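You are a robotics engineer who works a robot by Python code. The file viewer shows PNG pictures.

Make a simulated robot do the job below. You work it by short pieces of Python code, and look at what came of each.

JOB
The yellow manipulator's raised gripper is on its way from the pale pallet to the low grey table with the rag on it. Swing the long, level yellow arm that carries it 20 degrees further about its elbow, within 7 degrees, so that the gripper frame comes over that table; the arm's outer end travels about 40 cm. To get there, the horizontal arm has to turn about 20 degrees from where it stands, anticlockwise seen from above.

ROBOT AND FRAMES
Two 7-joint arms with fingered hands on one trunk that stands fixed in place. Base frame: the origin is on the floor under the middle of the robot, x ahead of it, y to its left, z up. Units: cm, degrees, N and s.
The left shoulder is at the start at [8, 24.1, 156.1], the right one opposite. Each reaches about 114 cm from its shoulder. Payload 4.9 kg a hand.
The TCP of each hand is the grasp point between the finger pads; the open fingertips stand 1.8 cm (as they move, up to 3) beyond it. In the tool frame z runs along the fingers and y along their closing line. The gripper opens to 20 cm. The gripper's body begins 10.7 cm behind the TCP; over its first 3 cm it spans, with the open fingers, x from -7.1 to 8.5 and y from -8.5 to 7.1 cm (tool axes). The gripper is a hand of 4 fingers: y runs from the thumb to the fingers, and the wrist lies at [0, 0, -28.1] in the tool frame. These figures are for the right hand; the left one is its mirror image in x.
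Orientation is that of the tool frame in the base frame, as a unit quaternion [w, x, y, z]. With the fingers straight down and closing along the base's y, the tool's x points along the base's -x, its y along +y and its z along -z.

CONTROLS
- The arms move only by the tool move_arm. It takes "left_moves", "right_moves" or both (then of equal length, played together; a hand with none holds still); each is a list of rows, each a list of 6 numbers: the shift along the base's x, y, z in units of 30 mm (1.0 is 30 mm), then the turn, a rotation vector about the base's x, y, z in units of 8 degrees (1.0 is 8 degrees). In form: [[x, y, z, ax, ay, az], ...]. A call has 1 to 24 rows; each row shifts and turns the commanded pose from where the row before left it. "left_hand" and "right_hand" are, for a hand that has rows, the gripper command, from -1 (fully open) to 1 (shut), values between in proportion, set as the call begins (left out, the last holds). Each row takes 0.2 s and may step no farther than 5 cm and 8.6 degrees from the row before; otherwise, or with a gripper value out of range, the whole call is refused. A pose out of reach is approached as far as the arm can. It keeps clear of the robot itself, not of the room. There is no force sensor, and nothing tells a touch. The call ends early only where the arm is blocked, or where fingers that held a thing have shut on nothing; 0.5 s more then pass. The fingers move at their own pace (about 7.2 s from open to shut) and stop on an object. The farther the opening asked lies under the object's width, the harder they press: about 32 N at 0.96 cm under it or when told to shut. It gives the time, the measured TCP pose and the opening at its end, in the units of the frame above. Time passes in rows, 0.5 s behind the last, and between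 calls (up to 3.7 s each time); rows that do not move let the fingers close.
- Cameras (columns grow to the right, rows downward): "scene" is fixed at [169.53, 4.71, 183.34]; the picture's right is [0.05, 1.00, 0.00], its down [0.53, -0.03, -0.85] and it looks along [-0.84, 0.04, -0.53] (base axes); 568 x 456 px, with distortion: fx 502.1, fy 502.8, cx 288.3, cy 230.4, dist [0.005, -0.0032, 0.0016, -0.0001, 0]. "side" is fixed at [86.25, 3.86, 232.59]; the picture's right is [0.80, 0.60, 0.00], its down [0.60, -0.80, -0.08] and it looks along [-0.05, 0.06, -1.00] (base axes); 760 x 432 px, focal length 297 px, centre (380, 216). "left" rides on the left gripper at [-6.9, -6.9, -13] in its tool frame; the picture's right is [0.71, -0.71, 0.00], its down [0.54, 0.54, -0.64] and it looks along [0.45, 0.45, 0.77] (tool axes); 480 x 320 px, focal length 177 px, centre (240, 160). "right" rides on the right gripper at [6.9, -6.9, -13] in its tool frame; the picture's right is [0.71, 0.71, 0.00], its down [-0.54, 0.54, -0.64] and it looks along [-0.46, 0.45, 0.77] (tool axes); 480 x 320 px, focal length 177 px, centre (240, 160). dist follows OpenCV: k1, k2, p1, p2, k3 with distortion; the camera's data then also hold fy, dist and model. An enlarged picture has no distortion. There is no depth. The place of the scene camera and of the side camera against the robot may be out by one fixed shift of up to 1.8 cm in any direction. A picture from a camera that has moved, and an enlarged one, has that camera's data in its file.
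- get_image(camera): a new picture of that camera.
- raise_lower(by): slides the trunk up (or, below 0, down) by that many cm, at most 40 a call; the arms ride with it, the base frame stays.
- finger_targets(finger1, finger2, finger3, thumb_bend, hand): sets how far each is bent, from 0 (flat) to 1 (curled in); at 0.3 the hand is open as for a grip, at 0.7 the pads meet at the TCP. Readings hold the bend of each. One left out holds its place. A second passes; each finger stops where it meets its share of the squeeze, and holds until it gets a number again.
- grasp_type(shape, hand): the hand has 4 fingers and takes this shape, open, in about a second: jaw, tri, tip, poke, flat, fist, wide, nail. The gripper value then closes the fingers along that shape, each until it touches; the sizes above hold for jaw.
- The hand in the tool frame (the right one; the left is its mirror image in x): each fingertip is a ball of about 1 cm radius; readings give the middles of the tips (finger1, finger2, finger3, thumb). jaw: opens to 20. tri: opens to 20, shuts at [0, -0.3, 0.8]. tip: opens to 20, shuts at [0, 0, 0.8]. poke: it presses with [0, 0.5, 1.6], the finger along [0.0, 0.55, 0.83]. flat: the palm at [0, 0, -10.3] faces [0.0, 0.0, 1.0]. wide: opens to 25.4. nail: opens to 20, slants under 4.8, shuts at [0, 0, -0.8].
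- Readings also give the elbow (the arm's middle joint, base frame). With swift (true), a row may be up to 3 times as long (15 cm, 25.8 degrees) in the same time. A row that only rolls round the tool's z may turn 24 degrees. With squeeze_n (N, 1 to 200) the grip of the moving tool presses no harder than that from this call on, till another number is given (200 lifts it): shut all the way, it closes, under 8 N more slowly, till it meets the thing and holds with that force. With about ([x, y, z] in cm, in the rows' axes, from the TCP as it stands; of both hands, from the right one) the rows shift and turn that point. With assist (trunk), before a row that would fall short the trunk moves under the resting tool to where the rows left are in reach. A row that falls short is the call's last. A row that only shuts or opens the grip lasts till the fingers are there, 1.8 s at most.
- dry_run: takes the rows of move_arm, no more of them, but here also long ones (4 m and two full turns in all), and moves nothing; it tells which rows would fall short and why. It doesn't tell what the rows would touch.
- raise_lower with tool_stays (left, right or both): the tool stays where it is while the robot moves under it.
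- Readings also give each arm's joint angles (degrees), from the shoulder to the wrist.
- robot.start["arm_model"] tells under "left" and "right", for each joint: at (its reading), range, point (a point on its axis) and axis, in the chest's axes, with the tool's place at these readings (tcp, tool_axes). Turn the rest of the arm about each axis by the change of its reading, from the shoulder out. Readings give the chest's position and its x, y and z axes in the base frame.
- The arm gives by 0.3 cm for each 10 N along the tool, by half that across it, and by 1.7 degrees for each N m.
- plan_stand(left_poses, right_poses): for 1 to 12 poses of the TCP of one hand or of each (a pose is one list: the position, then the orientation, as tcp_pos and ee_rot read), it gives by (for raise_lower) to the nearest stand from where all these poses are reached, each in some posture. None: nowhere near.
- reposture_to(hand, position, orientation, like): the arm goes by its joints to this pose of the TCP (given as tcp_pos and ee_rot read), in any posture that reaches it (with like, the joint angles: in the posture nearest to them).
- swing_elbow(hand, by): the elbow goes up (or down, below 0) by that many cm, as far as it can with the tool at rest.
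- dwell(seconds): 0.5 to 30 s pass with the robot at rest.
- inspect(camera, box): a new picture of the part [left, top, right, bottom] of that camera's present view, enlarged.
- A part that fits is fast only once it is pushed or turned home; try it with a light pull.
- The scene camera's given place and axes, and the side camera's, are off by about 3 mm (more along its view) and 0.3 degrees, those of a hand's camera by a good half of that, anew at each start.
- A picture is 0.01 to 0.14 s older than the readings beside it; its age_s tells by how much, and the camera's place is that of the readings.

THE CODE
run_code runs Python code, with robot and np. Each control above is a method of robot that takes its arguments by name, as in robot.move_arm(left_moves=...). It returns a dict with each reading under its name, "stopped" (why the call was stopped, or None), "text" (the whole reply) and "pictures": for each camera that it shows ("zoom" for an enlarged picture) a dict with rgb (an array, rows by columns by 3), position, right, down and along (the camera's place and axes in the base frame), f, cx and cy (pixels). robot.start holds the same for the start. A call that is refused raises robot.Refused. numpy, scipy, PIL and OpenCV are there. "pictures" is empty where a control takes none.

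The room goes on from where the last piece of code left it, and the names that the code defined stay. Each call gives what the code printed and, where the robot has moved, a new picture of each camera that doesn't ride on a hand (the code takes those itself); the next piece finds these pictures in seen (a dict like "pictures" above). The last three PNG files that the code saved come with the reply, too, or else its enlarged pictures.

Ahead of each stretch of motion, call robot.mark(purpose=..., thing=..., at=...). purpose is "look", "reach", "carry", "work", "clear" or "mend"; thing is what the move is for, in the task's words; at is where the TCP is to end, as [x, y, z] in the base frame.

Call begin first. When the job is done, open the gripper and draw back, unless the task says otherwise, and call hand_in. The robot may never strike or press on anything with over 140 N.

Request:
begin()

```text
The code runs in /workdir/runs/start0.
clock: 0.0
left_tcp_pos: [61.15, 62.63, 142.62]
left_ee_rot: [-0.001, 0.002, 1.0, 0.0]
left_finger_gap: 19.97
left_shape: jaw
left_bend: [0.3, 0.3, 0.3, 0.3]
left_fingertips: [[-11.05, 0.02, 0.83], [0.0, 11.02, 0.74], [10.95, 0.04, 0.8], [-0.06, -10.97, 0.74]]
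left_joint angles: [-8.0, 104.2, 86.2, 90.3, -104.0, -93.6, 6.7]
left_elbow: [51.44, 22.26, 167.26]
right_tcp_pos: [66.42, -39.56, 134.48]
right_ee_rot: [-0.001, 0.0, 1.0, -0.001]
right_finger_gap: 20.01
right_shape: jaw
right_bend: [0.3, 0.3, 0.3, 0.3]
right_fingertips: [[10.9, 0.0, 0.75], [0.02, 10.83, 0.84], [-10.89, 0.01, 0.84], [0.02, -11.01, 0.85]]
right_joint angles: [59.1, 74.6, -66.6, 102.9, 78.7, -115.4, -52.0]
right_elbow: [33.64, -59.71, 145.75]
trunk travel left (down, up): [-57.9, 26.1]
chest position: [0.81, -0.18, 156.04]
chest axes: [[1.0, 0.0, -0.005], [0.0, 1.0, 0.0006], [0.005, -0.0006, 1.0]]
at 0 s; pictures: scene, side
```

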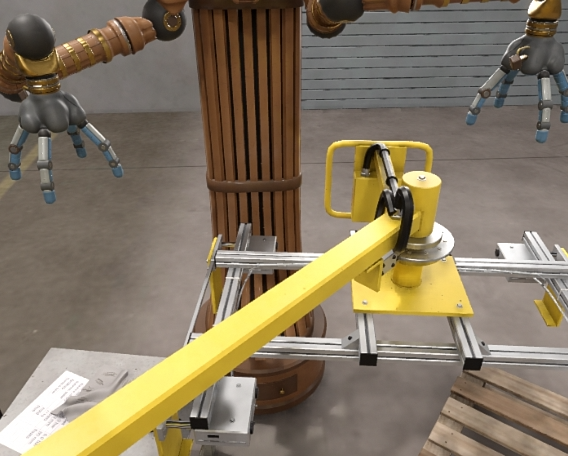

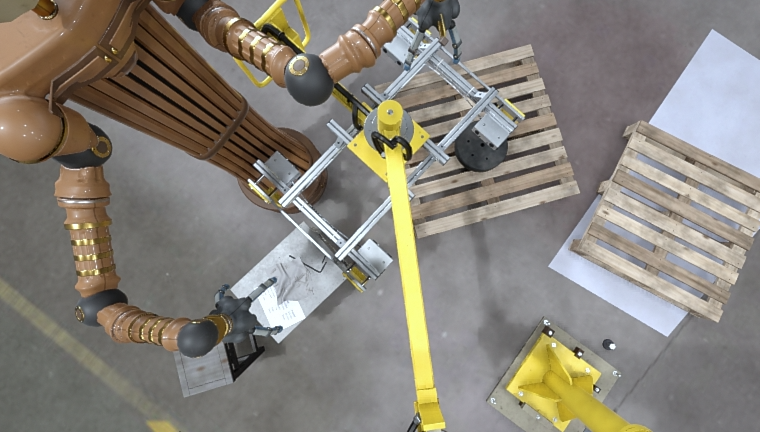

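```python
from PIL import Image
print(robot.start.keys())
for k,v in robot.start.items():
    if k not in('pictures',): print(k, v)
P=robot.start['pictures']
for c in P:
    print(c,{k:v for k,v in P[c].items() if k!='rgb'})
    Image.fromarray(P[c]['rgb']).resize((P[c]['rgb'].shape[1]*2,P[c]['rgb'].shape[0]*2),Image.LANCZOS).save(c+'0.png')
```

```text
dict_keys(['stopped', 'text', 'clock', 'left_tcp_pos', 'left_ee_rot', 'left_finger_gap', 'left_shape', 'left_bend', 'left_fingertips', 'left_joint angles', 'left_elbow', 'right_tcp_pos', 'right_ee_rot', 'right_finger_gap', 'right_shape', 'right_bend', 'right_fingertips', 'right_joint angles', 'right_elbow', 'trunk travel left (down, up)', 'chest position', 'chest axes', 'pictures', 'arm_model'])
stopped None
text clock: 0.0
left_tcp_pos: [61.15, 62.63, 142.62]
left_ee_rot: [-0.001, 0.002, 1.0, 0.0]
left_finger_gap: 19.97
left_shape: jaw
left_bend: [0.3, 0.3, 0.3, 0.3]
left_fingertips: [[-11.05, 0.02, 0.83], [0.0, 11.02, 0.74], [10.95, 0.04, 0.8], [-0.06, -10.97, 0.74]]
left_joint angles: [-8.0, 104.2, 86.2, 90.3, -104.0, -93.6, 6.7]
left_elbow: [51.44, 22.26, 167.26]
right_tcp_pos: [66.42, -39.56, 134.48]
right_ee_rot: [-0.001, 0.0, 1.0, -0.001]
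right_finger_gap: 20.01
right_shape: jaw
right_bend: [0.3, 0.3, 0.3, 0.3]
right_fingertips: [[10.9, 0.0, 0.75], [0.02, 10.83, 0.84], [-10.89, 0.01, 0.84], [0.02, -11.01, 0.85]]
right_joint angles: [59.1, 74.6, -66.6, 102.9, 78.7, -115.4, -52.0]
right_elbow: [33.64, -59.71, 145.75]
trunk travel left (down, up): [-57.9, 26.1]
chest position: [0.81, -0.18, 156.04]
chest axes: [[1.0, 0.0, -0.005], [0.0, 1.0, 0.0006], [0.005, -0.0006, 1.0]]
clock 0.0
left_tcp_pos [61.15, 62.63, 142.62]
left_ee_rot [-0.001, 0.002, 1.0, 0.0]
left_finger_gap 19.97
left_shape jaw
left_bend [0.3, 0.3, 0.3, 0.3]
left_fingertips [[-11.05, 0.02, 0.83], [0.0, 11.02, 0.74], [10.95, 0.04, 0.8], [-0.06, -10.97, 0.74]]
left_joint angles [-8.0, 104.2, 86.2, 90.3, -104.0, -93.6, 6.7]
left_elbow [51.44, 22.26, 167.26]
right_tcp_pos [66.42, -39.56, 134.48]
right_ee_rot [-0.001, 0.0, 1.0, -0.001]
right_finger_gap 20.01
right_shape jaw
right_bend [0.3, 0.3, 0.3, 0.3]
right_fingertips [[10.9, 0.0, 0.75], [0.02, 10.83, 0.84], [-10.89, 0.01, 0.84], [0.02, -11.01, 0.85]]
right_joint angles [59.1, 74.6, -66.6, 102.9, 78.7, -115.4, -52.0]
right_elbow [33.64, -59.71, 145.75]
trunk travel left (down, up) [-57.9, 26.1]
chest position [0.81, -0.18, 156.04]
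chest axes [[1.0, 0.0, -0.005], [0.0, 1.0, 0.0006], [0.005, -0.0006, 1.0]]
arm_model {'left': {'at': [-7.97, 104.21, 86.15, 90.31, -104.02, -93.65, 6.66], 'range': [[-107.0, 107.0], [-66.0, 124.0], [-147.0, 147.0], [2.0, 147.0], [-164.0, 164.0], [-115.0, 115.0], [-172.0, 172.0]], 'point': [[7.16, 24.2, 11.07], [7.21, 24.19, 0.04], [20.08, 22.39, 3.39], [50.6, 22.29, 11.5], [56.11, 34.85, 13.38], [59.38, 62.67, 15.17], [59.44, 62.66, 8.17]], 'axis': [[-0.005, 0.0006, 1.0], [-0.1387, -0.9903, -0.0001], [-0.9588, 0.1343, -0.2503], [-0.2567, -0.0319, 0.966], [-0.1165, -0.9911, -0.0637], [0.9931, -0.1173, 0.0091], [-0.0091, 0.001, 1.0]], 'slides': [False, False, False, False, False, False, False], 'tcp': [59.63, 62.64, -12.9], 'tool_axes': [[-1.0, 0.0015, -0.0091], [0.0015, 1.0, -0.001], [0.0091, -0.001, -1.0]]}, 'right': {'at': [59.05, 74.56, -66.63, 102.89, 78.69, -115.43, -51.98], 'range': [[-107.0, 107.0], [-66.0, 124.0], [-147.0, 147.0], [2.0, 147.0], [-164.0, 164.0], [-115.0, 115.0], [-172.0, 172.0]], 'point': [[7.16, -23.99, 11.1], [7.21, -23.99, 0.07], [13.88, -35.09, -3.46], [32.92, -59.39, -10.1], [45.05, -55.02, -5.06], [64.91, -39.4, 7.16], [64.97, -39.41, 0.16]], 'axis': [[0.005, -0.0006, -1.0], [-0.8576, -0.5143, -0.004], [0.497, -0.8268, -0.2632], [-0.219, -0.4131, 0.884], [0.7076, 0.5565, 0.4354], [0.6158, -0.7879, 0.0063], [0.0091, -0.0009, -1.0]], 'slides': [False, False, False, False, False, False, False], 'tcp': [65.16, -39.43, -20.91], 'tool_axes': [[-1.0, 0.0001, -0.0091], [0.0001, 1.0, -0.0009], [0.0091, -0.0009, -1.0]]}}
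scene {'position': array([169.53,   4.71, 183.34]), 'right': array([0.0526, 0.9986, 0.    ]), 'down': array([ 0.5336, -0.0281, -0.8453]), 'along': array([-0.8441,  0.0445, -0.5343]), 'f': 502.1, 'cx': 288.3, 'cy': 230.4, 'fy': 502.8, 'dist': array([ 0.005 , -0.0032,  0.0016, -0.0001,  0.    ]), 'model': 'radial', 'age_s': 0.053}
right {'position': array([ 59.6 , -46.64, 147.41]), 'right': array([-0.7056,  0.7086,  0.0008]), 'down': array([0.5426, 0.5396, 0.6438]), 'along': array([ 0.4557,  0.4547, -0.7652]), 'f': 177.4, 'cx': 240.0, 'cy': 160.0, 'age_s': 0.042}
left {'position': array([ 68.  ,  55.75, 155.72]), 'right': array([-7.082e-01, -7.060e-01, -5.000e-04]), 'down': array([-0.5411,  0.5423,  0.6427]), 'along': array([-0.4535,  0.4555, -0.7661]), 'f': 177.4, 'cx': 240.0, 'cy': 160.0, 'age_s': 0.047}
side {'position': array([ 86.25,   3.86, 232.59]), 'right': array([0.8018, 0.5976, 0.    ]), 'down': array([ 0.5958, -0.7995, -0.076 ]), 'along': array([-0.0454,  0.0609, -0.9971]), 'f': 297.3, 'cx': 380.0, 'cy': 216.0, 'age_s': 0.051}
at 0 s; pictures: right0.png, left0.png, side0.png
```

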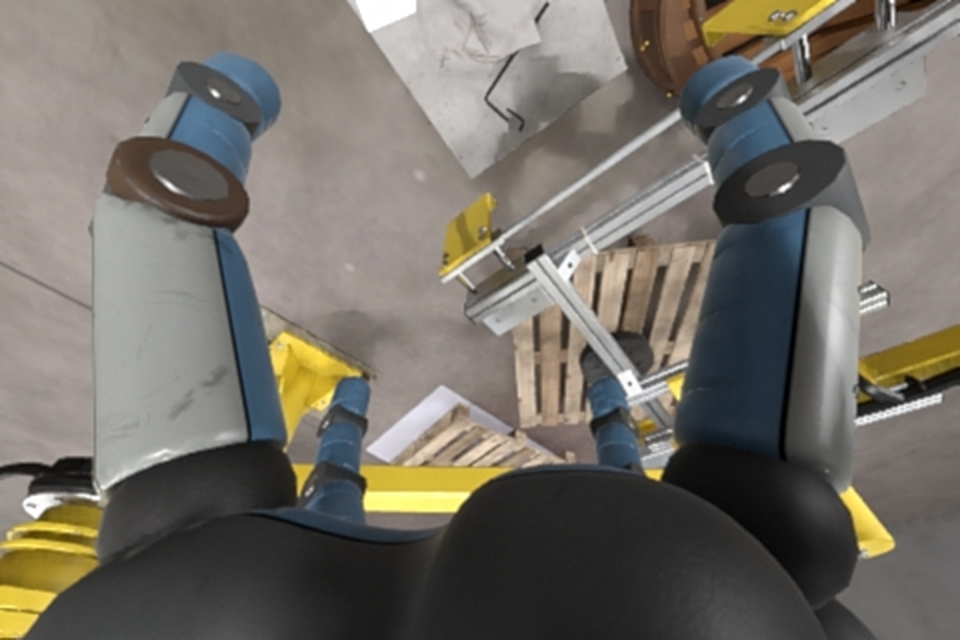

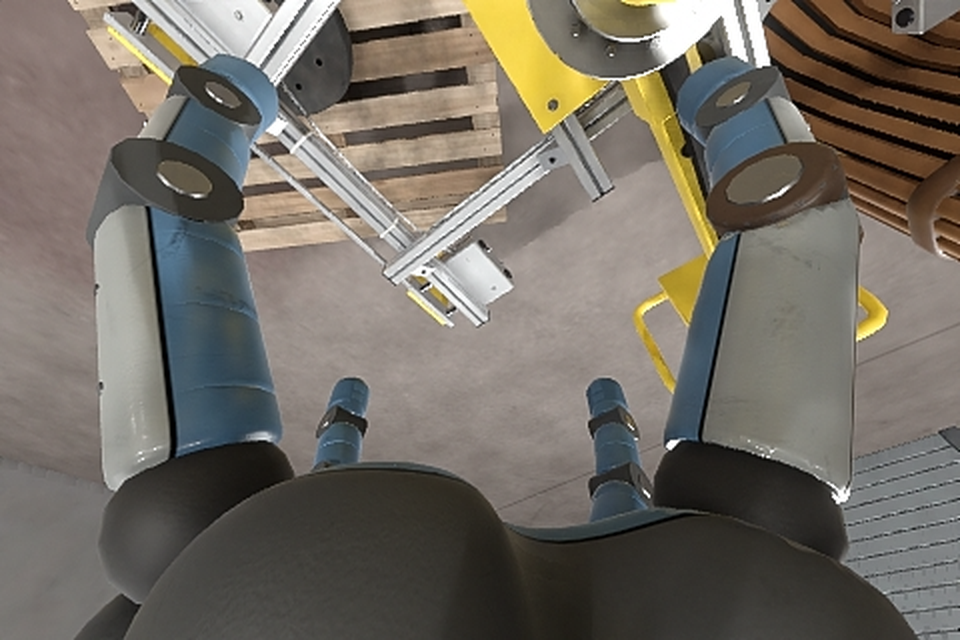

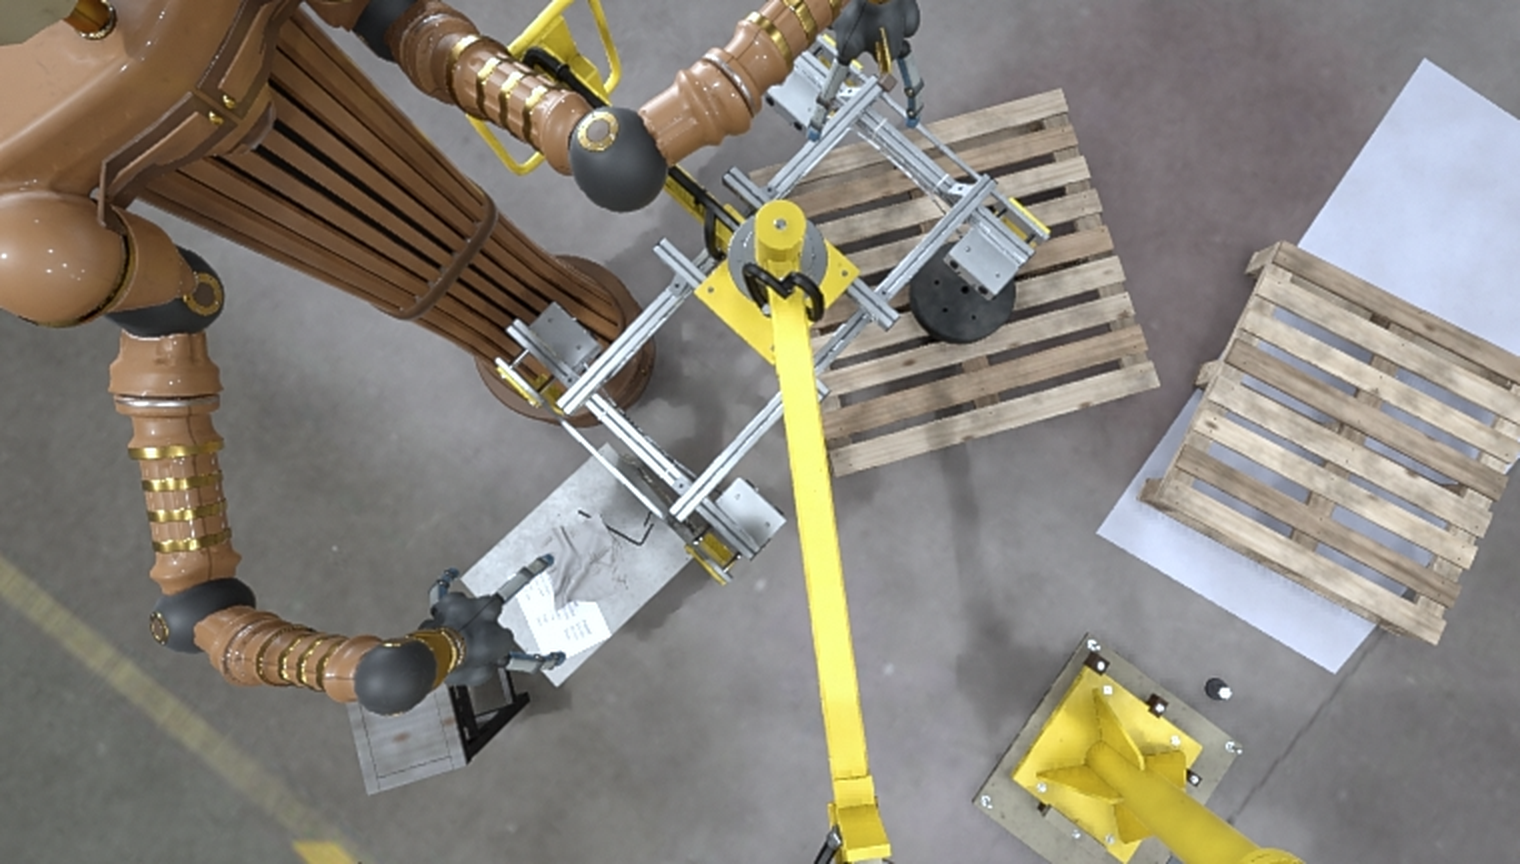

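```python
def zoom(cam,box,name):
    r=robot.inspect(camera=cam,box=box)
    z=r['pictures']['zoom']
    Image.fromarray(z['rgb']).save(name+'.png')
    print(name,z['rgb'].shape,{k:v for k,v in z.items() if k!='rgb'})
    return z
Z1=zoom('scene',[300,120,500,330],'z1')
Z2=zoom('side',[330,70,460,200],'z2')
Z3=zoom('side',[370,342,490,432],'z3')
```

```text
z1 (453, 568, 3) {'position': array([169.53,   4.71, 183.34]), 'right': array([0.0526, 0.9986, 0.    ]), 'down': array([ 0.5336, -0.0281, -0.8453]), 'along': array([-0.8441,  0.0445, -0.5343]), 'f': 1084.6, 'cx': 42.7, 'cy': 238.4, 'age_s': 0.053}
z2 (432, 760, 3) {'position': array([ 86.25,   3.86, 232.59]), 'right': array([0.8018, 0.5976, 0.    ]), 'down': array([ 0.5958, -0.7995, -0.076 ]), 'along': array([-0.0454,  0.0609, -0.9971]), 'f': 988.0, 'cx': 330.2, 'cy': 485.2, 'age_s': 0.051}
z3 (432, 760, 3) {'position': array([ 86.25,   3.86, 232.59]), 'right': array([0.8018, 0.5976, 0.    ]), 'down': array([ 0.5958, -0.7995, -0.076 ]), 'along': array([-0.0454,  0.0609, -0.9971]), 'f': 1427.2, 'cx': 140.0, 'cy': -604.8, 'age_s': 0.051}
at 0 s; pictures: z1.png, z2.png, z3.png
```

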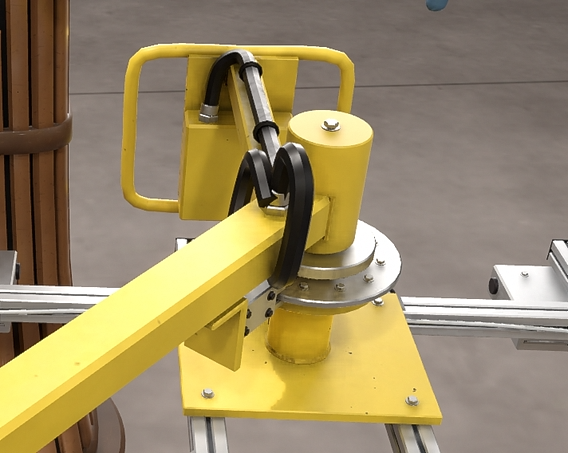

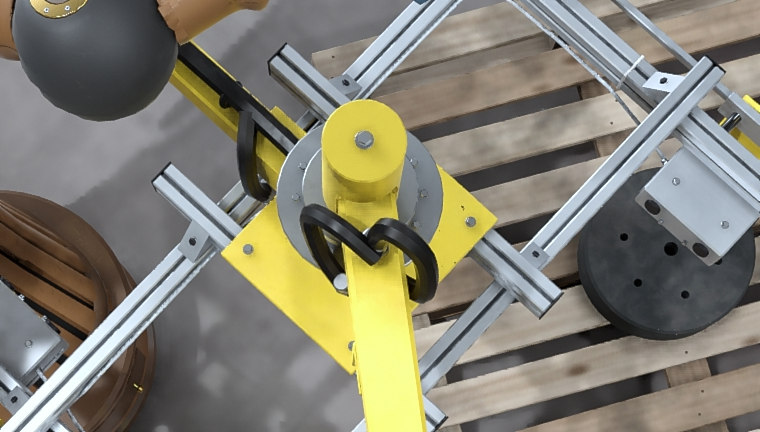

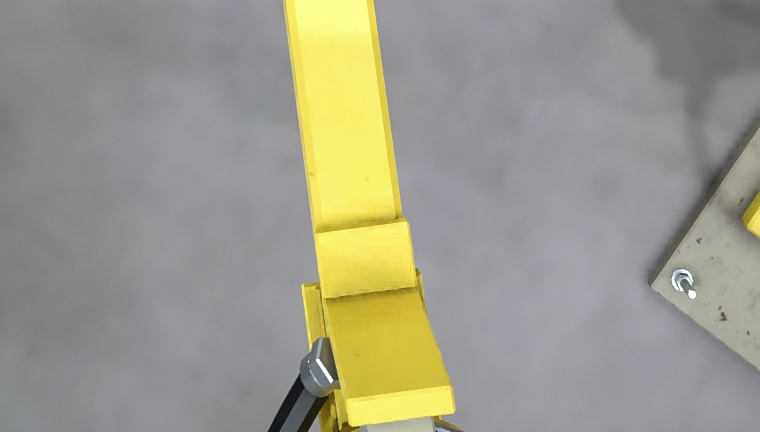

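View /workdir/runs/start0/scene0.png

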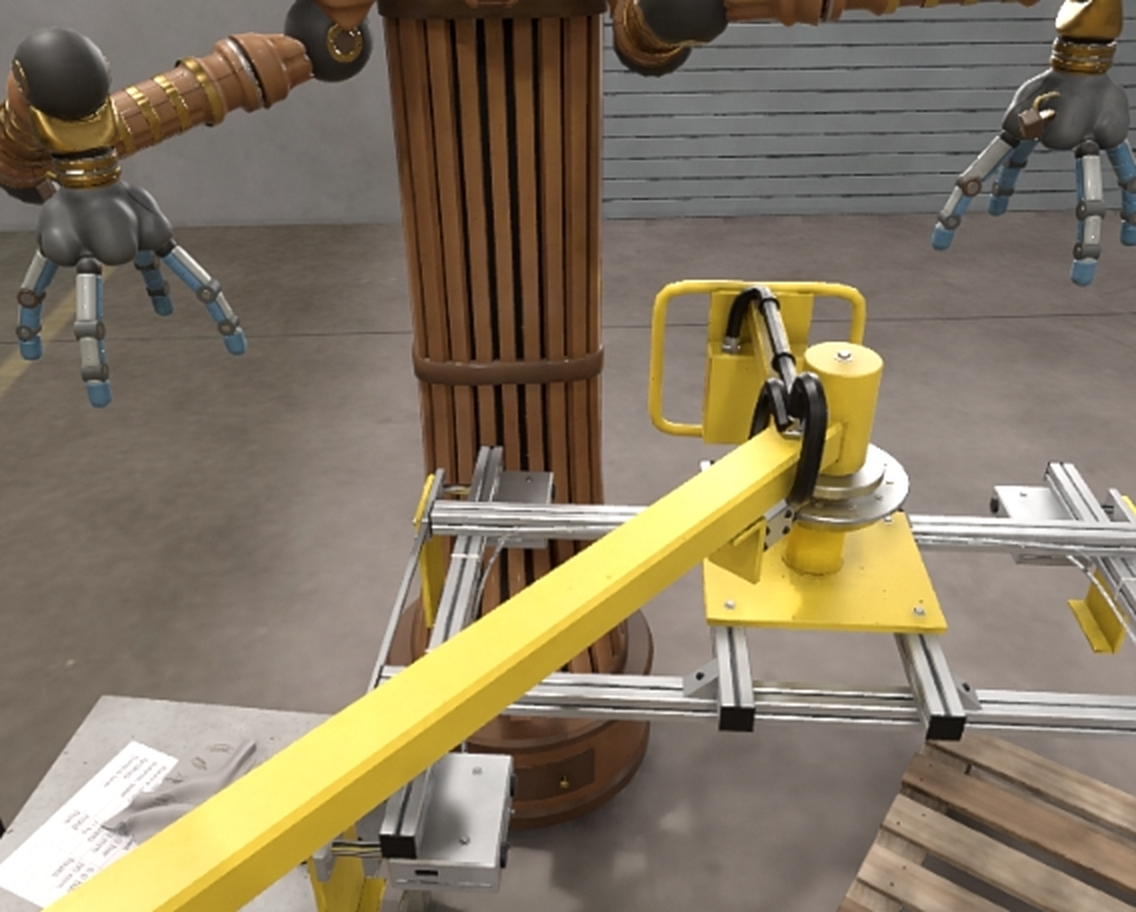

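```python
import cv2
def ray(c,u,v):
    if 'dist' in c and c.get('dist') is not None:
        K=np.array([[c['f'],0,c['cx']],[0,c.get('fy',c['f']),c['cy']],[0,0,1]])
        x,y=cv2.undistortPoints(np.array([[[u,v]]],float),K,np.array(c['dist']))[0,0]
    else:
        x=(u-c['cx'])/c['f'];y=(v-c['cy'])/c['f']
    d=np.array(c['along'])+x*np.array(c['right'])+y*np.array(c['down'])
    return np.array(c['position'],float),d/np.linalg.norm(d)
def tri(*obs):
    A=np.zeros((3,3));b=np.zeros(3);R=[ray(*o) for o in obs]
    for p,d in R:
        M=np.eye(3)-np.outer(d,d);A+=M;b+=M@p
    X=np.linalg.solve(A,b)
    return X.round(1),[round(float(np.linalg.norm(np.cross(X-p,d))),2) for p,d in R]
def onz(c,u,v,z):
    p,d=ray(c,u,v);return (p+d*(z-p[2])/d[2]).round(1)
def proj(c,X):
    d=np.array(X,float)-c['position'];z=d@c['along']
    return np.array([c['cx']+c['f']*(d@c['right'])/z,c['cy']+c.get('fy',c['f'])*(d@c['down'])/z]).round(1)
S=P['scene'];T=P['side']
print('bolt',tri((Z1,331,123),(Z2,364.5,139.5)))
print('plate bolts',tri((Z1,208,393),(Z2,352,346)),tri((Z1,412,400),(Z2,471,221)))
print('plate corner',tri((Z1,442,419),(Z2,497,219)),tri((Z1,183,410),(Z2,353,374)))
print('frame near left',tri((S,400/2,838/2),(T,752/2,553/2)))
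print('frame back left',tri((S,490/2,449/2),(T,513/2,324/2)))
Z4=zoom('side',[215,0,345,110],'z4')
Z5=zoom('side',[210,140,400,350],'z5')
Z6=zoom('scene',[0,200,300,456],'z6')
```

```text
bolt (array([ 62.3,  42.4, 129.6]), [0.16, 0.16])
plate bolts (array([71.1, 29.5, 98.5]), [0.21, 0.21]) (array([73.9, 53.3, 98.7]), [0.13, 0.13])
plate corner (array([76.6, 56. , 98. ]), [0.17, 0.17]) (array([73.5, 26.3, 98.1]), [0.02, 0.02])
frame near left (array([ 95.6, -11.6,  87.1]), [0.32, 0.32])
frame back left (array([14.9, -2.5, 88.5]), [0.22, 0.22])
z4 (432, 760, 3) {'position': array([ 86.25,   3.86, 232.59]), 'right': array([0.8018, 0.5976, 0.    ]), 'down': array([ 0.5958, -0.7995, -0.076 ]), 'along': array([-0.0454,  0.0609, -0.9971]), 'f': 1167.7, 'cx': 772.7, 'cy': 848.3, 'age_s': 0.051}
z5 (432, 760, 3) {'position': array([ 86.25,   3.86, 232.59]), 'right': array([0.8018, 0.5976, 0.    ]), 'down': array([ 0.5958, -0.7995, -0.076 ]), 'along': array([-0.0454,  0.0609, -0.9971]), 'f': 611.6, 'cx': 534.3, 'cy': 156.3, 'age_s': 0.051}
z6 (453, 568, 3) {'position': array([169.53,   4.71, 183.34]), 'right': array([0.0526, 0.9986, 0.    ]), 'down': array([ 0.5336, -0.0281, -0.8453]), 'along': array([-0.8441,  0.0445, -0.5343]), 'f': 891.7, 'cx': 515.1, 'cy': 54.1, 'age_s': 0.053}
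at 0 s; pictures: z4.png, z5.png, z6.png
```

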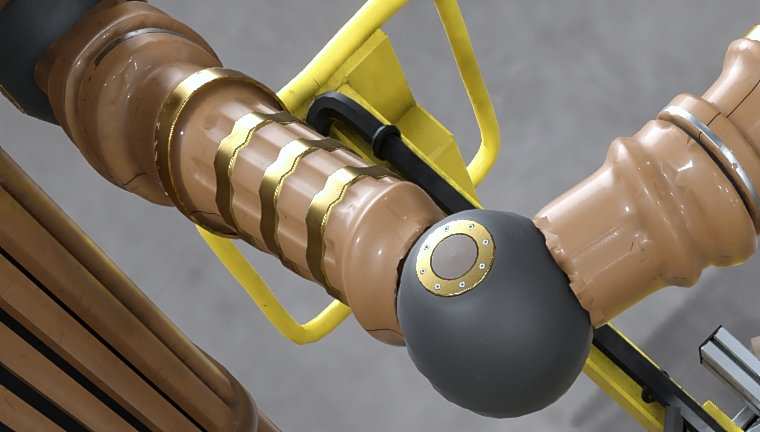

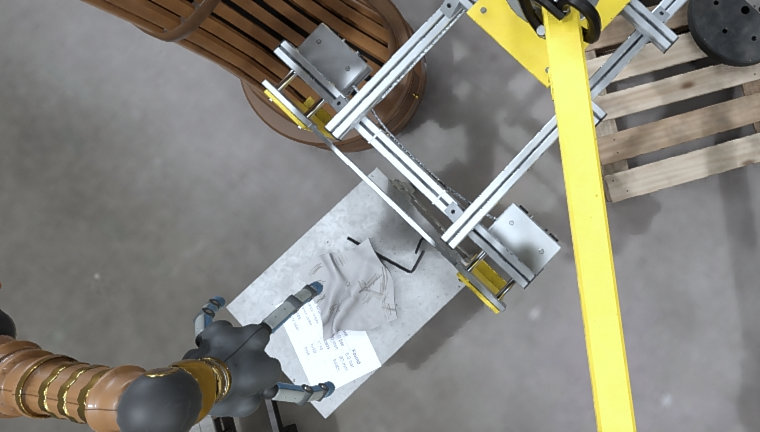

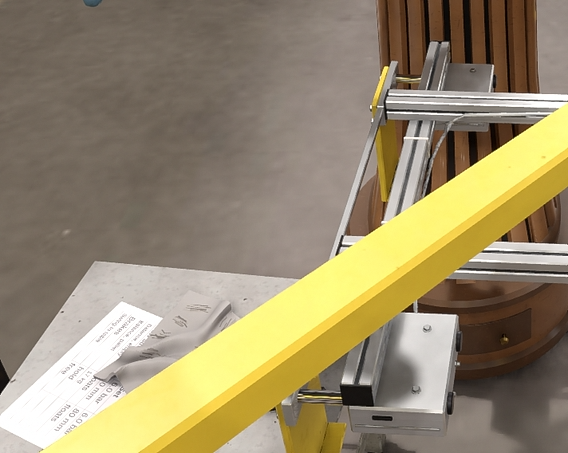

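```python
Z7=zoom('scene',[0,360,110,456],'z7')
Image.fromarray(Z7['rgb']).rotate(-210+360,expand=True,resample=Image.BICUBIC).resize((1400,1320)).save('z7.png')
Z8=zoom('side',[245,275,320,345],'z8')
Image.fromarray(Z8['rgb']).rotate(110,expand=True,resample=Image.BICUBIC).save('z8.png')
Z9=zoom('right',[0,200,150,320],'z9')
```

```text
z7 (453, 568, 3) {'position': array([169.53,   4.71, 183.34]), 'right': array([0.0526, 0.9986, 0.    ]), 'down': array([ 0.5336, -0.0281, -0.8453]), 'along': array([-0.8441,  0.0445, -0.5343]), 'f': 2380.1, 'cx': 1375.1, 'cy': -610.5, 'age_s': 0.053}
z8 (432, 760, 3) {'position': array([ 86.25,   3.86, 232.59]), 'right': array([0.8018, 0.5976, 0.    ]), 'down': array([ 0.5958, -0.7995, -0.076 ]), 'along': array([-0.0454,  0.0609, -0.9971]), 'f': 1834.9, 'cx': 981.7, 'cy': -364.1, 'age_s': 0.051}
z9 (320, 480, 3) {'position': array([ 59.6 , -46.64, 147.41]), 'right': array([-0.7056,  0.7086,  0.0008]), 'down': array([0.5426, 0.5396, 0.6438]), 'along': array([ 0.4557,  0.4547, -0.7652]), 'f': 473.0, 'cx': 640.0, 'cy': -106.7, 'age_s': 0.042}
at 0 s; pictures: z7.png, z8.png, z9.png
```

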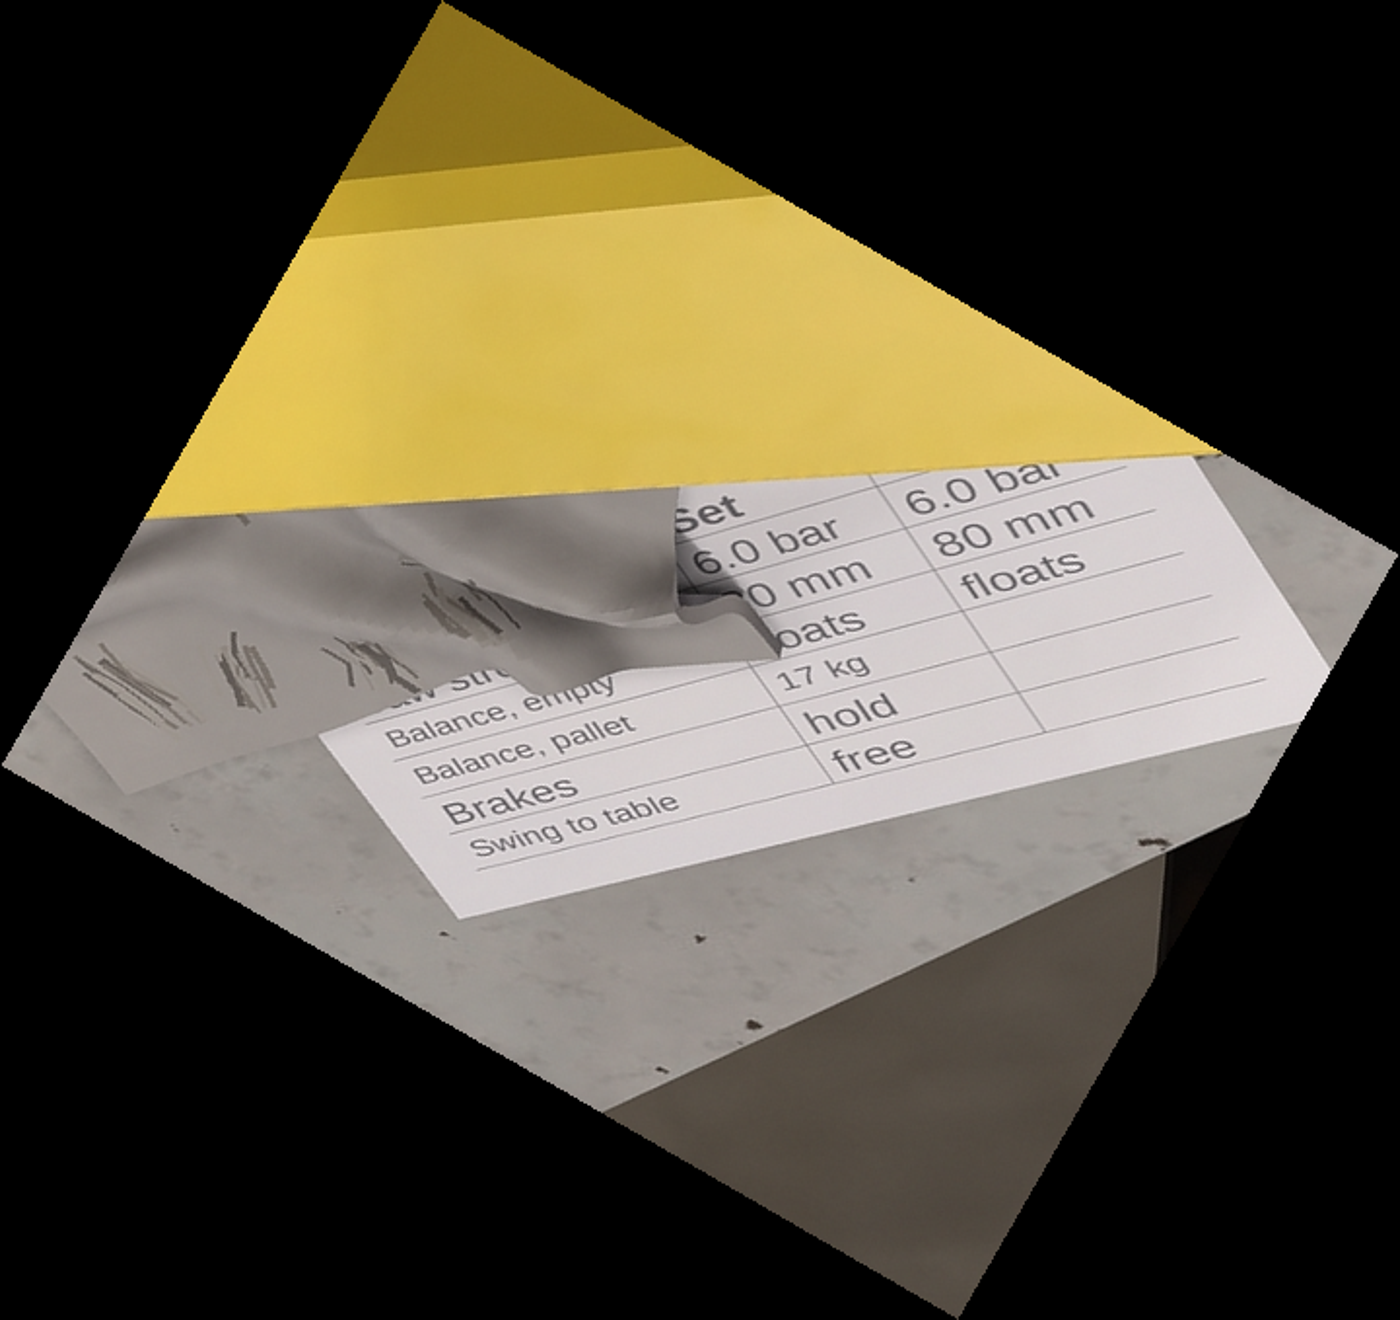

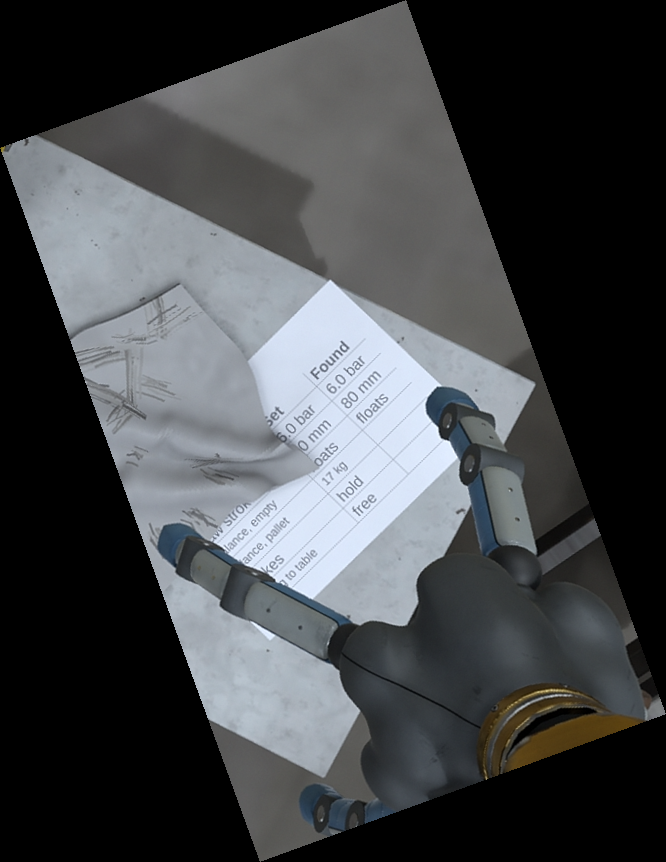

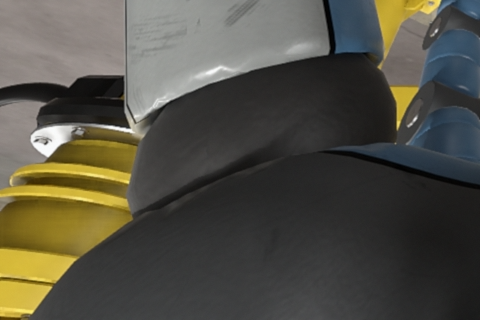

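```python
L=P['left'];Rr=P['right']
print('handle BL',tri((Z1,131,198),(Z4,301,336)))
print('hose clip',tri((Z1,251,70),(Z4,386,138)))
print('box corner',tri((Z1,297,60),(Z4,383,32)))
print('crossbar back end',tri((Z6,439,43),(Z5,280,45)))
print('crossbar near end',tri((Z6,357,387),(Z5,530,283)))
print('rail back left end',tri((Z6,388,95),(Z5,332,134)))
print('rail near left end',tri((Z6,343,241),(Z5,447,243)))
print('table corner',tri((Z6,94,262),(Z5,227,306)))
for u,v in[(227,306),(377,168),(325,418)]: print(onz(Z5,u,v,tri((Z6,94,262),(Z5,227,306))[0][2]))
Za=zoom('scene',[150,0,400,200],'za')
Zb=zoom('scene',[150,220,400,420],'zb')
Zc=zoom('side',[60,0,400,230],'zc')
```

```text
handle BL (array([-17.6,  32.1,  73.9]), [0.21, 0.21])
hose clip (array([ -2. ,  49.7, 107.9]), [0.04, 0.04])
box corner (array([-12.2,  60.6, 105.2]), [0.05, 0.05])
crossbar back end (array([14.9, -2.4, 88.7]), [0.14, 0.14])
crossbar near end (array([ 96.5, -11.4,  88.5]), [0.19, 0.19])
rail back left end (array([ 39.7, -11. ,  93.4]), [0.18, 0.18])
rail near left end (array([ 75.8, -14.9,  93.6]), [0.2, 0.2])
table corner (array([ 31.1, -75.7,  47.3]), [0.2, 0.2])
[ 31.1 -75.5  47.3]
[ 41.7 -16.2  47.3]
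[ 74.6 -83.5  47.3]
za (453, 568, 3) {'position': array([169.53,   4.71, 183.34]), 'right': array([0.0526, 0.9986, 0.    ]), 'down': array([ 0.5336, -0.0281, -0.8453]), 'along': array([-0.8441,  0.0445, -0.5343]), 'f': 1137.7, 'cx': 314.0, 'cy': 521.9, 'age_s': 0.053}
zb (453, 568, 3) {'position': array([169.53,   4.71, 183.34]), 'right': array([0.0526, 0.9986, 0.    ]), 'down': array([ 0.5336, -0.0281, -0.8453]), 'along': array([-0.8441,  0.0445, -0.5343]), 'f': 1141.4, 'cx': 314.1, 'cy': 23.6, 'age_s': 0.053}
zc (432, 760, 3) {'position': array([ 86.25,   3.86, 232.59]), 'right': array([0.8018, 0.5976, 0.    ]), 'down': array([ 0.5958, -0.7995, -0.076 ]), 'along': array([-0.0454,  0.0609, -0.9971]), 'f': 558.5, 'cx': 661.7, 'cy': 405.7, 'age_s': 0.051}
at 0 s; pictures: za.png, zb.png, zc.png
```

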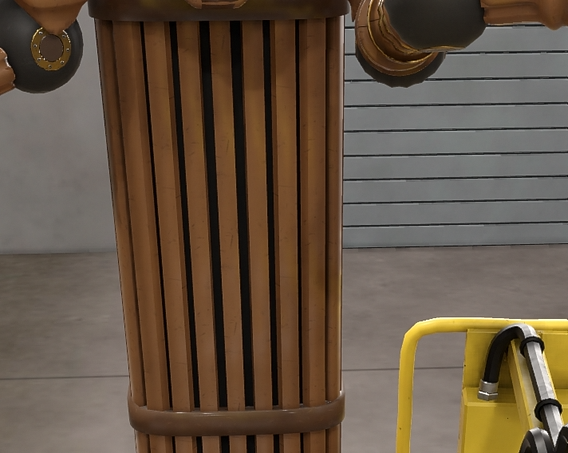

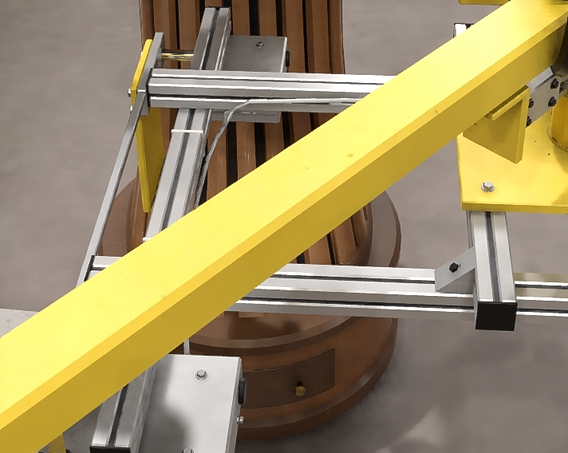

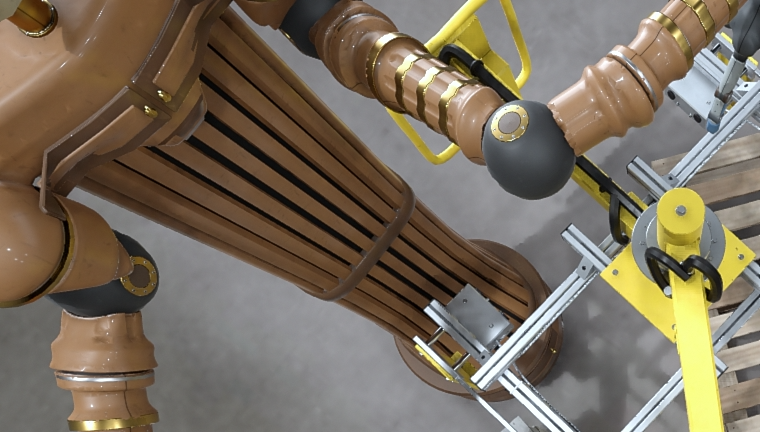

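```python
Zd=zoom('scene',[195,140,315,230],'zd')
Ze=zoom('side',[170,85,290,175],'ze')
Zf=zoom('side',[225,115,345,220],'zf')
```

```text
zd (453, 568, 3) {'position': array([169.53,   4.71, 183.34]), 'right': array([0.0526, 0.9986, 0.    ]), 'down': array([ 0.5336, -0.0281, -0.8453]), 'along': array([-0.8441,  0.0445, -0.5343]), 'f': 2375.9, 'cx': 441.5, 'cy': 441.2, 'age_s': 0.053}
ze (432, 760, 3) {'position': array([ 86.25,   3.86, 232.59]), 'right': array([0.8018, 0.5976, 0.    ]), 'down': array([ 0.5958, -0.7995, -0.076 ]), 'along': array([-0.0454,  0.0609, -0.9971]), 'f': 1427.2, 'cx': 1100.0, 'cy': 628.8, 'age_s': 0.051}
zf (432, 760, 3) {'position': array([ 86.25,   3.86, 232.59]), 'right': array([0.8018, 0.5976, 0.    ]), 'down': array([ 0.5958, -0.7995, -0.076 ]), 'along': array([-0.0454,  0.0609, -0.9971]), 'f': 1223.3, 'cx': 770.9, 'cy': 415.5, 'age_s': 0.051}
at 0 s; pictures: zd.png, ze.png, zf.png
```

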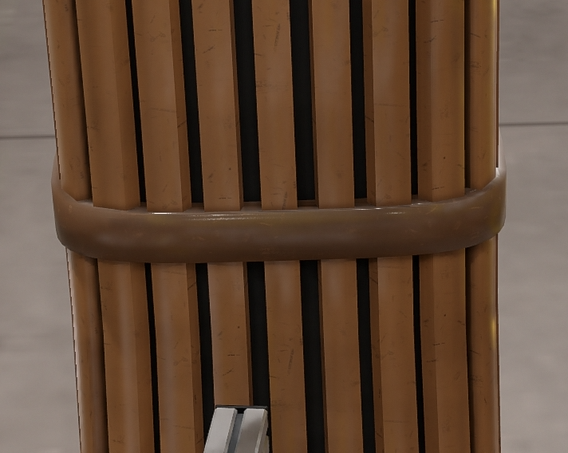

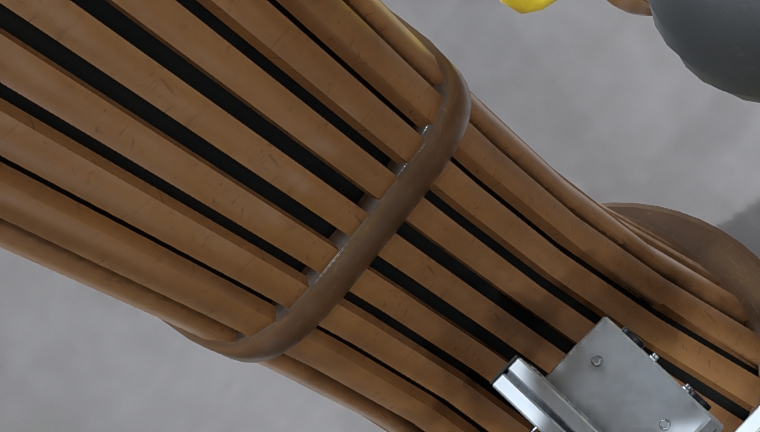

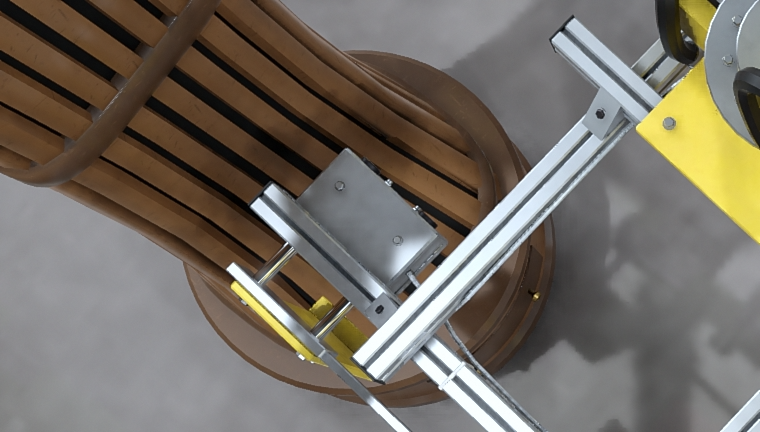

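```python
print('ring mid',tri((Zd,280,210),(Ze,358,225)))
zr=tri((Zd,280,210),(Ze,358,225))[0][2]
for uv in[(163,318),(200,345),(250,362),(285,352),(330,312),(455,150),(471,110),(460,72),(420,30)]: print(uv,onz(Ze,*uv,zr-2))
print('knob',tri((Zb,300,391),(Zf,536,296)))
print('box back corner',tri((Zb,286,37),(Zf,347,149)))
# arm edges
Zg=zoom('side',[360,130,440,270],'zg')
Zh=zoom('side',[380,270,460,410],'zh')
Zi=zoom('scene',[0,280,220,456],'zi')
```

```text
ring mid (array([-1. ,  0.7, 97.6]), [0.1, 0.1])
(163, 318) [-11.8 -18.1  95.6]
(200, 345) [ -7.1 -18.   95.6]
(250, 362) [ -2.2 -16.4  95.6]
(285, 352) [ -0.  -13.6  95.6]
(330, 312) [ 1.  -7.9 95.6]
(455, 150) [ 0.6 12.2 95.6]
(471, 110) [-0.7 16.3 95.6]
(460, 72) [-4.  18.7 95.6]
(420, 30) [-9.9 19.7 95.6]
knob (array([29.9,  9.3, 16. ]), [0.17, 0.17])
box back corner (array([18.1,  8.2, 85.1]), [0.09, 0.09])
zg (432, 760, 3) {'position': array([ 86.25,   3.86, 232.59]), 'right': array([0.8018, 0.5976, 0.    ]), 'down': array([ 0.5958, -0.7995, -0.076 ]), 'along': array([-0.0454,  0.0609, -0.9971]), 'f': 917.5, 'cx': 318.3, 'cy': 265.4, 'age_s': 0.051}
zh (432, 760, 3) {'position': array([ 86.25,   3.86, 232.59]), 'right': array([0.8018, 0.5976, 0.    ]), 'down': array([ 0.5958, -0.7995, -0.076 ]), 'along': array([-0.0454,  0.0609, -0.9971]), 'f': 917.5, 'cx': 256.6, 'cy': -166.6, 'age_s': 0.051}
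zi (453, 568, 3) {'position': array([169.53,   4.71, 183.34]), 'right': array([0.0526, 0.9986, 0.    ]), 'down': array([ 0.5336, -0.0281, -0.8453]), 'along': array([-0.8441,  0.0445, -0.5343]), 'f': 1296.7, 'cx': 743.4, 'cy': -127.0, 'age_s': 0.053}
at 0 s; pictures: zg.png, zh.png, zi.png
```

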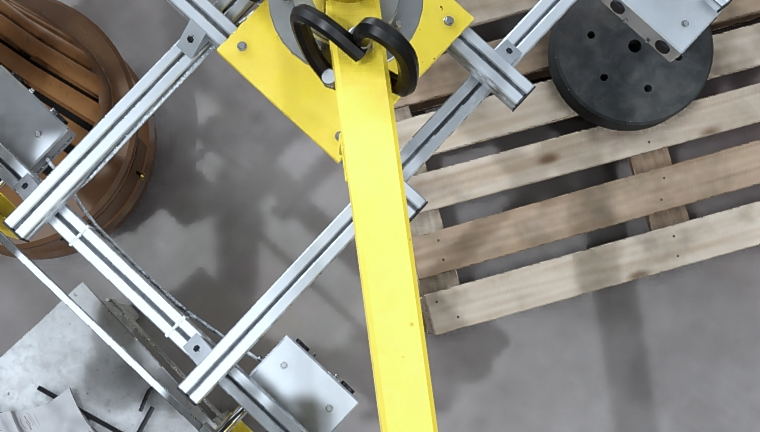

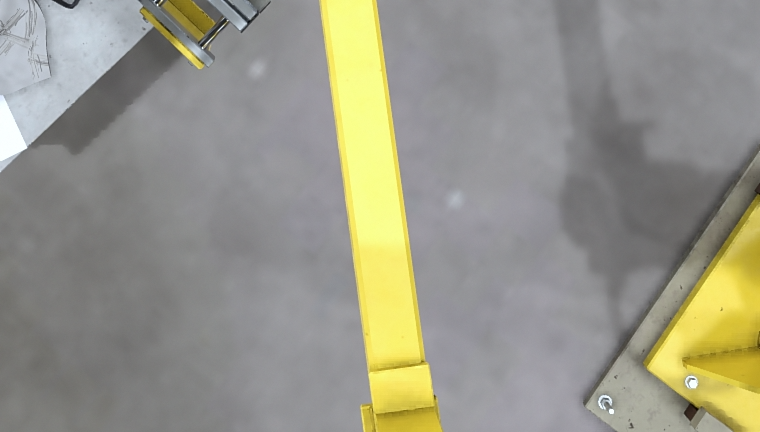

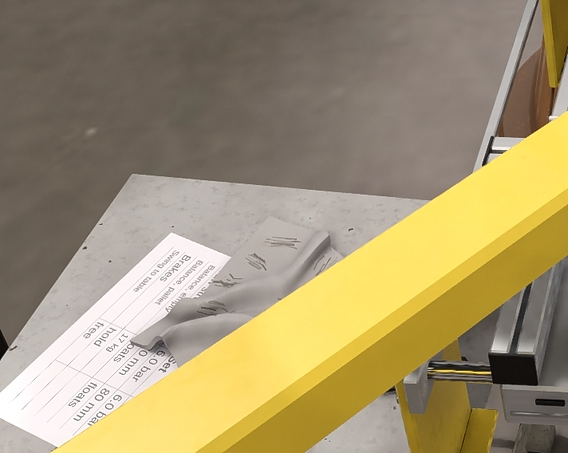

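```python
def ymask(rgb):
    r=rgb.astype(int);return (r[...,0]+r[...,1])/2-r[...,2]>70
def edges_rows(c,rows,u0):
    m=ymask(c['rgb']);out=[]
    for v in rows:
        u=int(u0(v))
        if not m[v,u]: continue
        a=u
        while m[v,a-1]:a-=1
        b=u
        while m[v,b+1]:b+=1
        out.append((v,a-0.5,b+0.5))
    return out
eg=edges_rows(Zg,range(200,430,40),lambda v:362+(v-90)*47/342)
eh=edges_rows(Zh,range(5,350,40),lambda v:348+v*47/360)
for z in (120,121,122,123):
    Lp=np.array([onz(c,a,v,z) for c,e in((Zg,eg),(Zh,eh)) for v,a,b in e]);Rp=np.array([onz(c,b,v,z) for c,e in((Zg,eg),(Zh,eh)) for v,a,b in e])
    C=(Lp+Rp)/2;d=np.linalg.svd(C-C.mean(0))[2][0];d*=np.sign(d[1]);n=np.array([-d[1],d[0],0])
    W=np.array([62.3,42.4,z])
    print(z,'head',np.degrees(np.arctan2(d[1],d[0])).round(2),'L',((Lp-W)@n).mean().round(2),'R',((Rp-W)@n).mean().round(2))
    for nm,pp in dict(far=[(55,453),(568,112)],near=[(215,453),(568,190)],ch=[(250,453),(568,212)]).items():
        print('   ',nm,[((onz(Zi,*p,z)-W)@n).round(2) for p in pp])
for z in (113,114,115,116): print(z,[((onz(Zi,*p,z)-W)@n).round(2) for p in [(308,453),(568,248)]])
print('spot',tri((Zb,323,141),(Zg,388,317)),tri((Zb,350,156),(Zg,410,324)))
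for uv in[(358,226),(370,292),(400,395)]:
    for z in (122,126,135): p=onz(Z3,*uv,z);print(uv,p,((p-W)@d).round(1),((p-W)@n).round(1))
# elbow axis seen by right hand camera
for uv in[(105,125),(85,170),(60,250)]:
    p,r=ray(Z9,*uv);t=-((p-W)@n)/(r@n);X=p+t*r;print(uv,X.round(1),((X-W)@d).round(1))
```

```text
120 head 133.96 L 3.48 R -3.39
    far [np.float64(4.63), np.float64(4.86)]
    near [np.float64(-1.63), np.float64(-0.89)]
    ch [np.float64(-2.95), np.float64(-2.33)]
121 head 133.99 L 3.57 R -3.22
    far [np.float64(3.76), np.float64(3.96)]
    near [np.float64(-2.37), np.float64(-1.65)]
    ch [np.float64(-3.69), np.float64(-3.08)]
122 head 134.0 L 3.63 R -3.09
    far [np.float64(3.0), np.float64(3.11)]
    near [np.float64(-3.13), np.float64(-2.42)]
    ch [np.float64(-4.45), np.float64(-3.85)]
123 head 133.96 L 3.63 R -3.03
    far [np.float64(2.0), np.float64(2.2)]
    near [np.float64(-3.98), np.float64(-3.26)]
    ch [np.float64(-5.3), np.float64(-4.69)]
113 [np.float64(-0.2), np.float64(0.46)]
114 [np.float64(-0.98), np.float64(-0.26)]
115 [np.float64(-1.69), np.float64(-0.97)]
116 [np.float64(-2.33), np.float64(-1.76)]
spot (array([ 91.7,  10.1, 122. ]), [0.52, 0.52]) (array([ 94.3,  11.6, 122.4]), [0.1, 0.1])
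(358, 226) [131.3 -29.4 122. ] -99.6 0.2
(358, 226) [129.6 -28.2 126. ] -97.5 0.6
(358, 226) [126.  -25.5 135. ] -93.1 1.3
(370, 292) [134.7 -32.7 122. ] -104.3 0.0
(370, 292) [133.  -31.4 126. ] -102.2 0.3
(370, 292) [129.  -28.4 135. ] -97.3 1.1
(400, 395) [140.8 -37.2 122. ] -111.8 -1.2
(400, 395) [138.8 -35.7 126. ] -109.3 -0.9
(400, 395) [134.4 -32.4 135. ] -103.9 0.0
(105, 125) [153.1 -51.7 119.7] -130.7
(85, 170) [151.6 -50.1 125. ] -128.6
(60, 250) [148.5 -47.  133. ] -124.2
at 0 s; pictures: none, as the robot has not moved
```

```python
Zj=zoom('left',[300,0,480,200],'zj')
Zk=zoom('left',[220,0,400,120],'zk')
Zl=zoom('scene',[350,190,470,300],'zl')
for n_,z_ in(('zj',Zj),('zk',Zk),('zl',Zl)):
    Image.fromarray(z_['rgb']).resize((z_['rgb'].shape[1]*2,z_['rgb'].shape[0]*2),Image.LANCZOS).save(n_+'.png')
```

```text
zj (320, 480, 3) {'position': array([ 68.  ,  55.75, 155.72]), 'right': array([-7.082e-01, -7.060e-01, -5.000e-04]), 'down': array([-0.5411,  0.5423,  0.6427]), 'along': array([-0.4535,  0.4555, -0.7661]), 'f': 283.8, 'cx': 96.0, 'cy': 256.0, 'age_s': 0.047}
zk (320, 480, 3) {'position': array([ 68.  ,  55.75, 155.72]), 'right': array([-7.082e-01, -7.060e-01, -5.000e-04]), 'down': array([-0.5411,  0.5423,  0.6427]), 'along': array([-0.4535,  0.4555, -0.7661]), 'f': 473.0, 'cx': 53.3, 'cy': 426.7, 'age_s': 0.047}
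zl (453, 568, 3) {'position': array([169.53,   4.71, 183.34]), 'right': array([0.0526, 0.9986, 0.    ]), 'down': array([ 0.5336, -0.0281, -0.8453]), 'along': array([-0.8441,  0.0445, -0.5343]), 'f': 2071.1, 'cx': -218.0, 'cy': 166.6, 'age_s': 0.053}
at 0 s; pictures: zj.png, zk.png, zl.png
```

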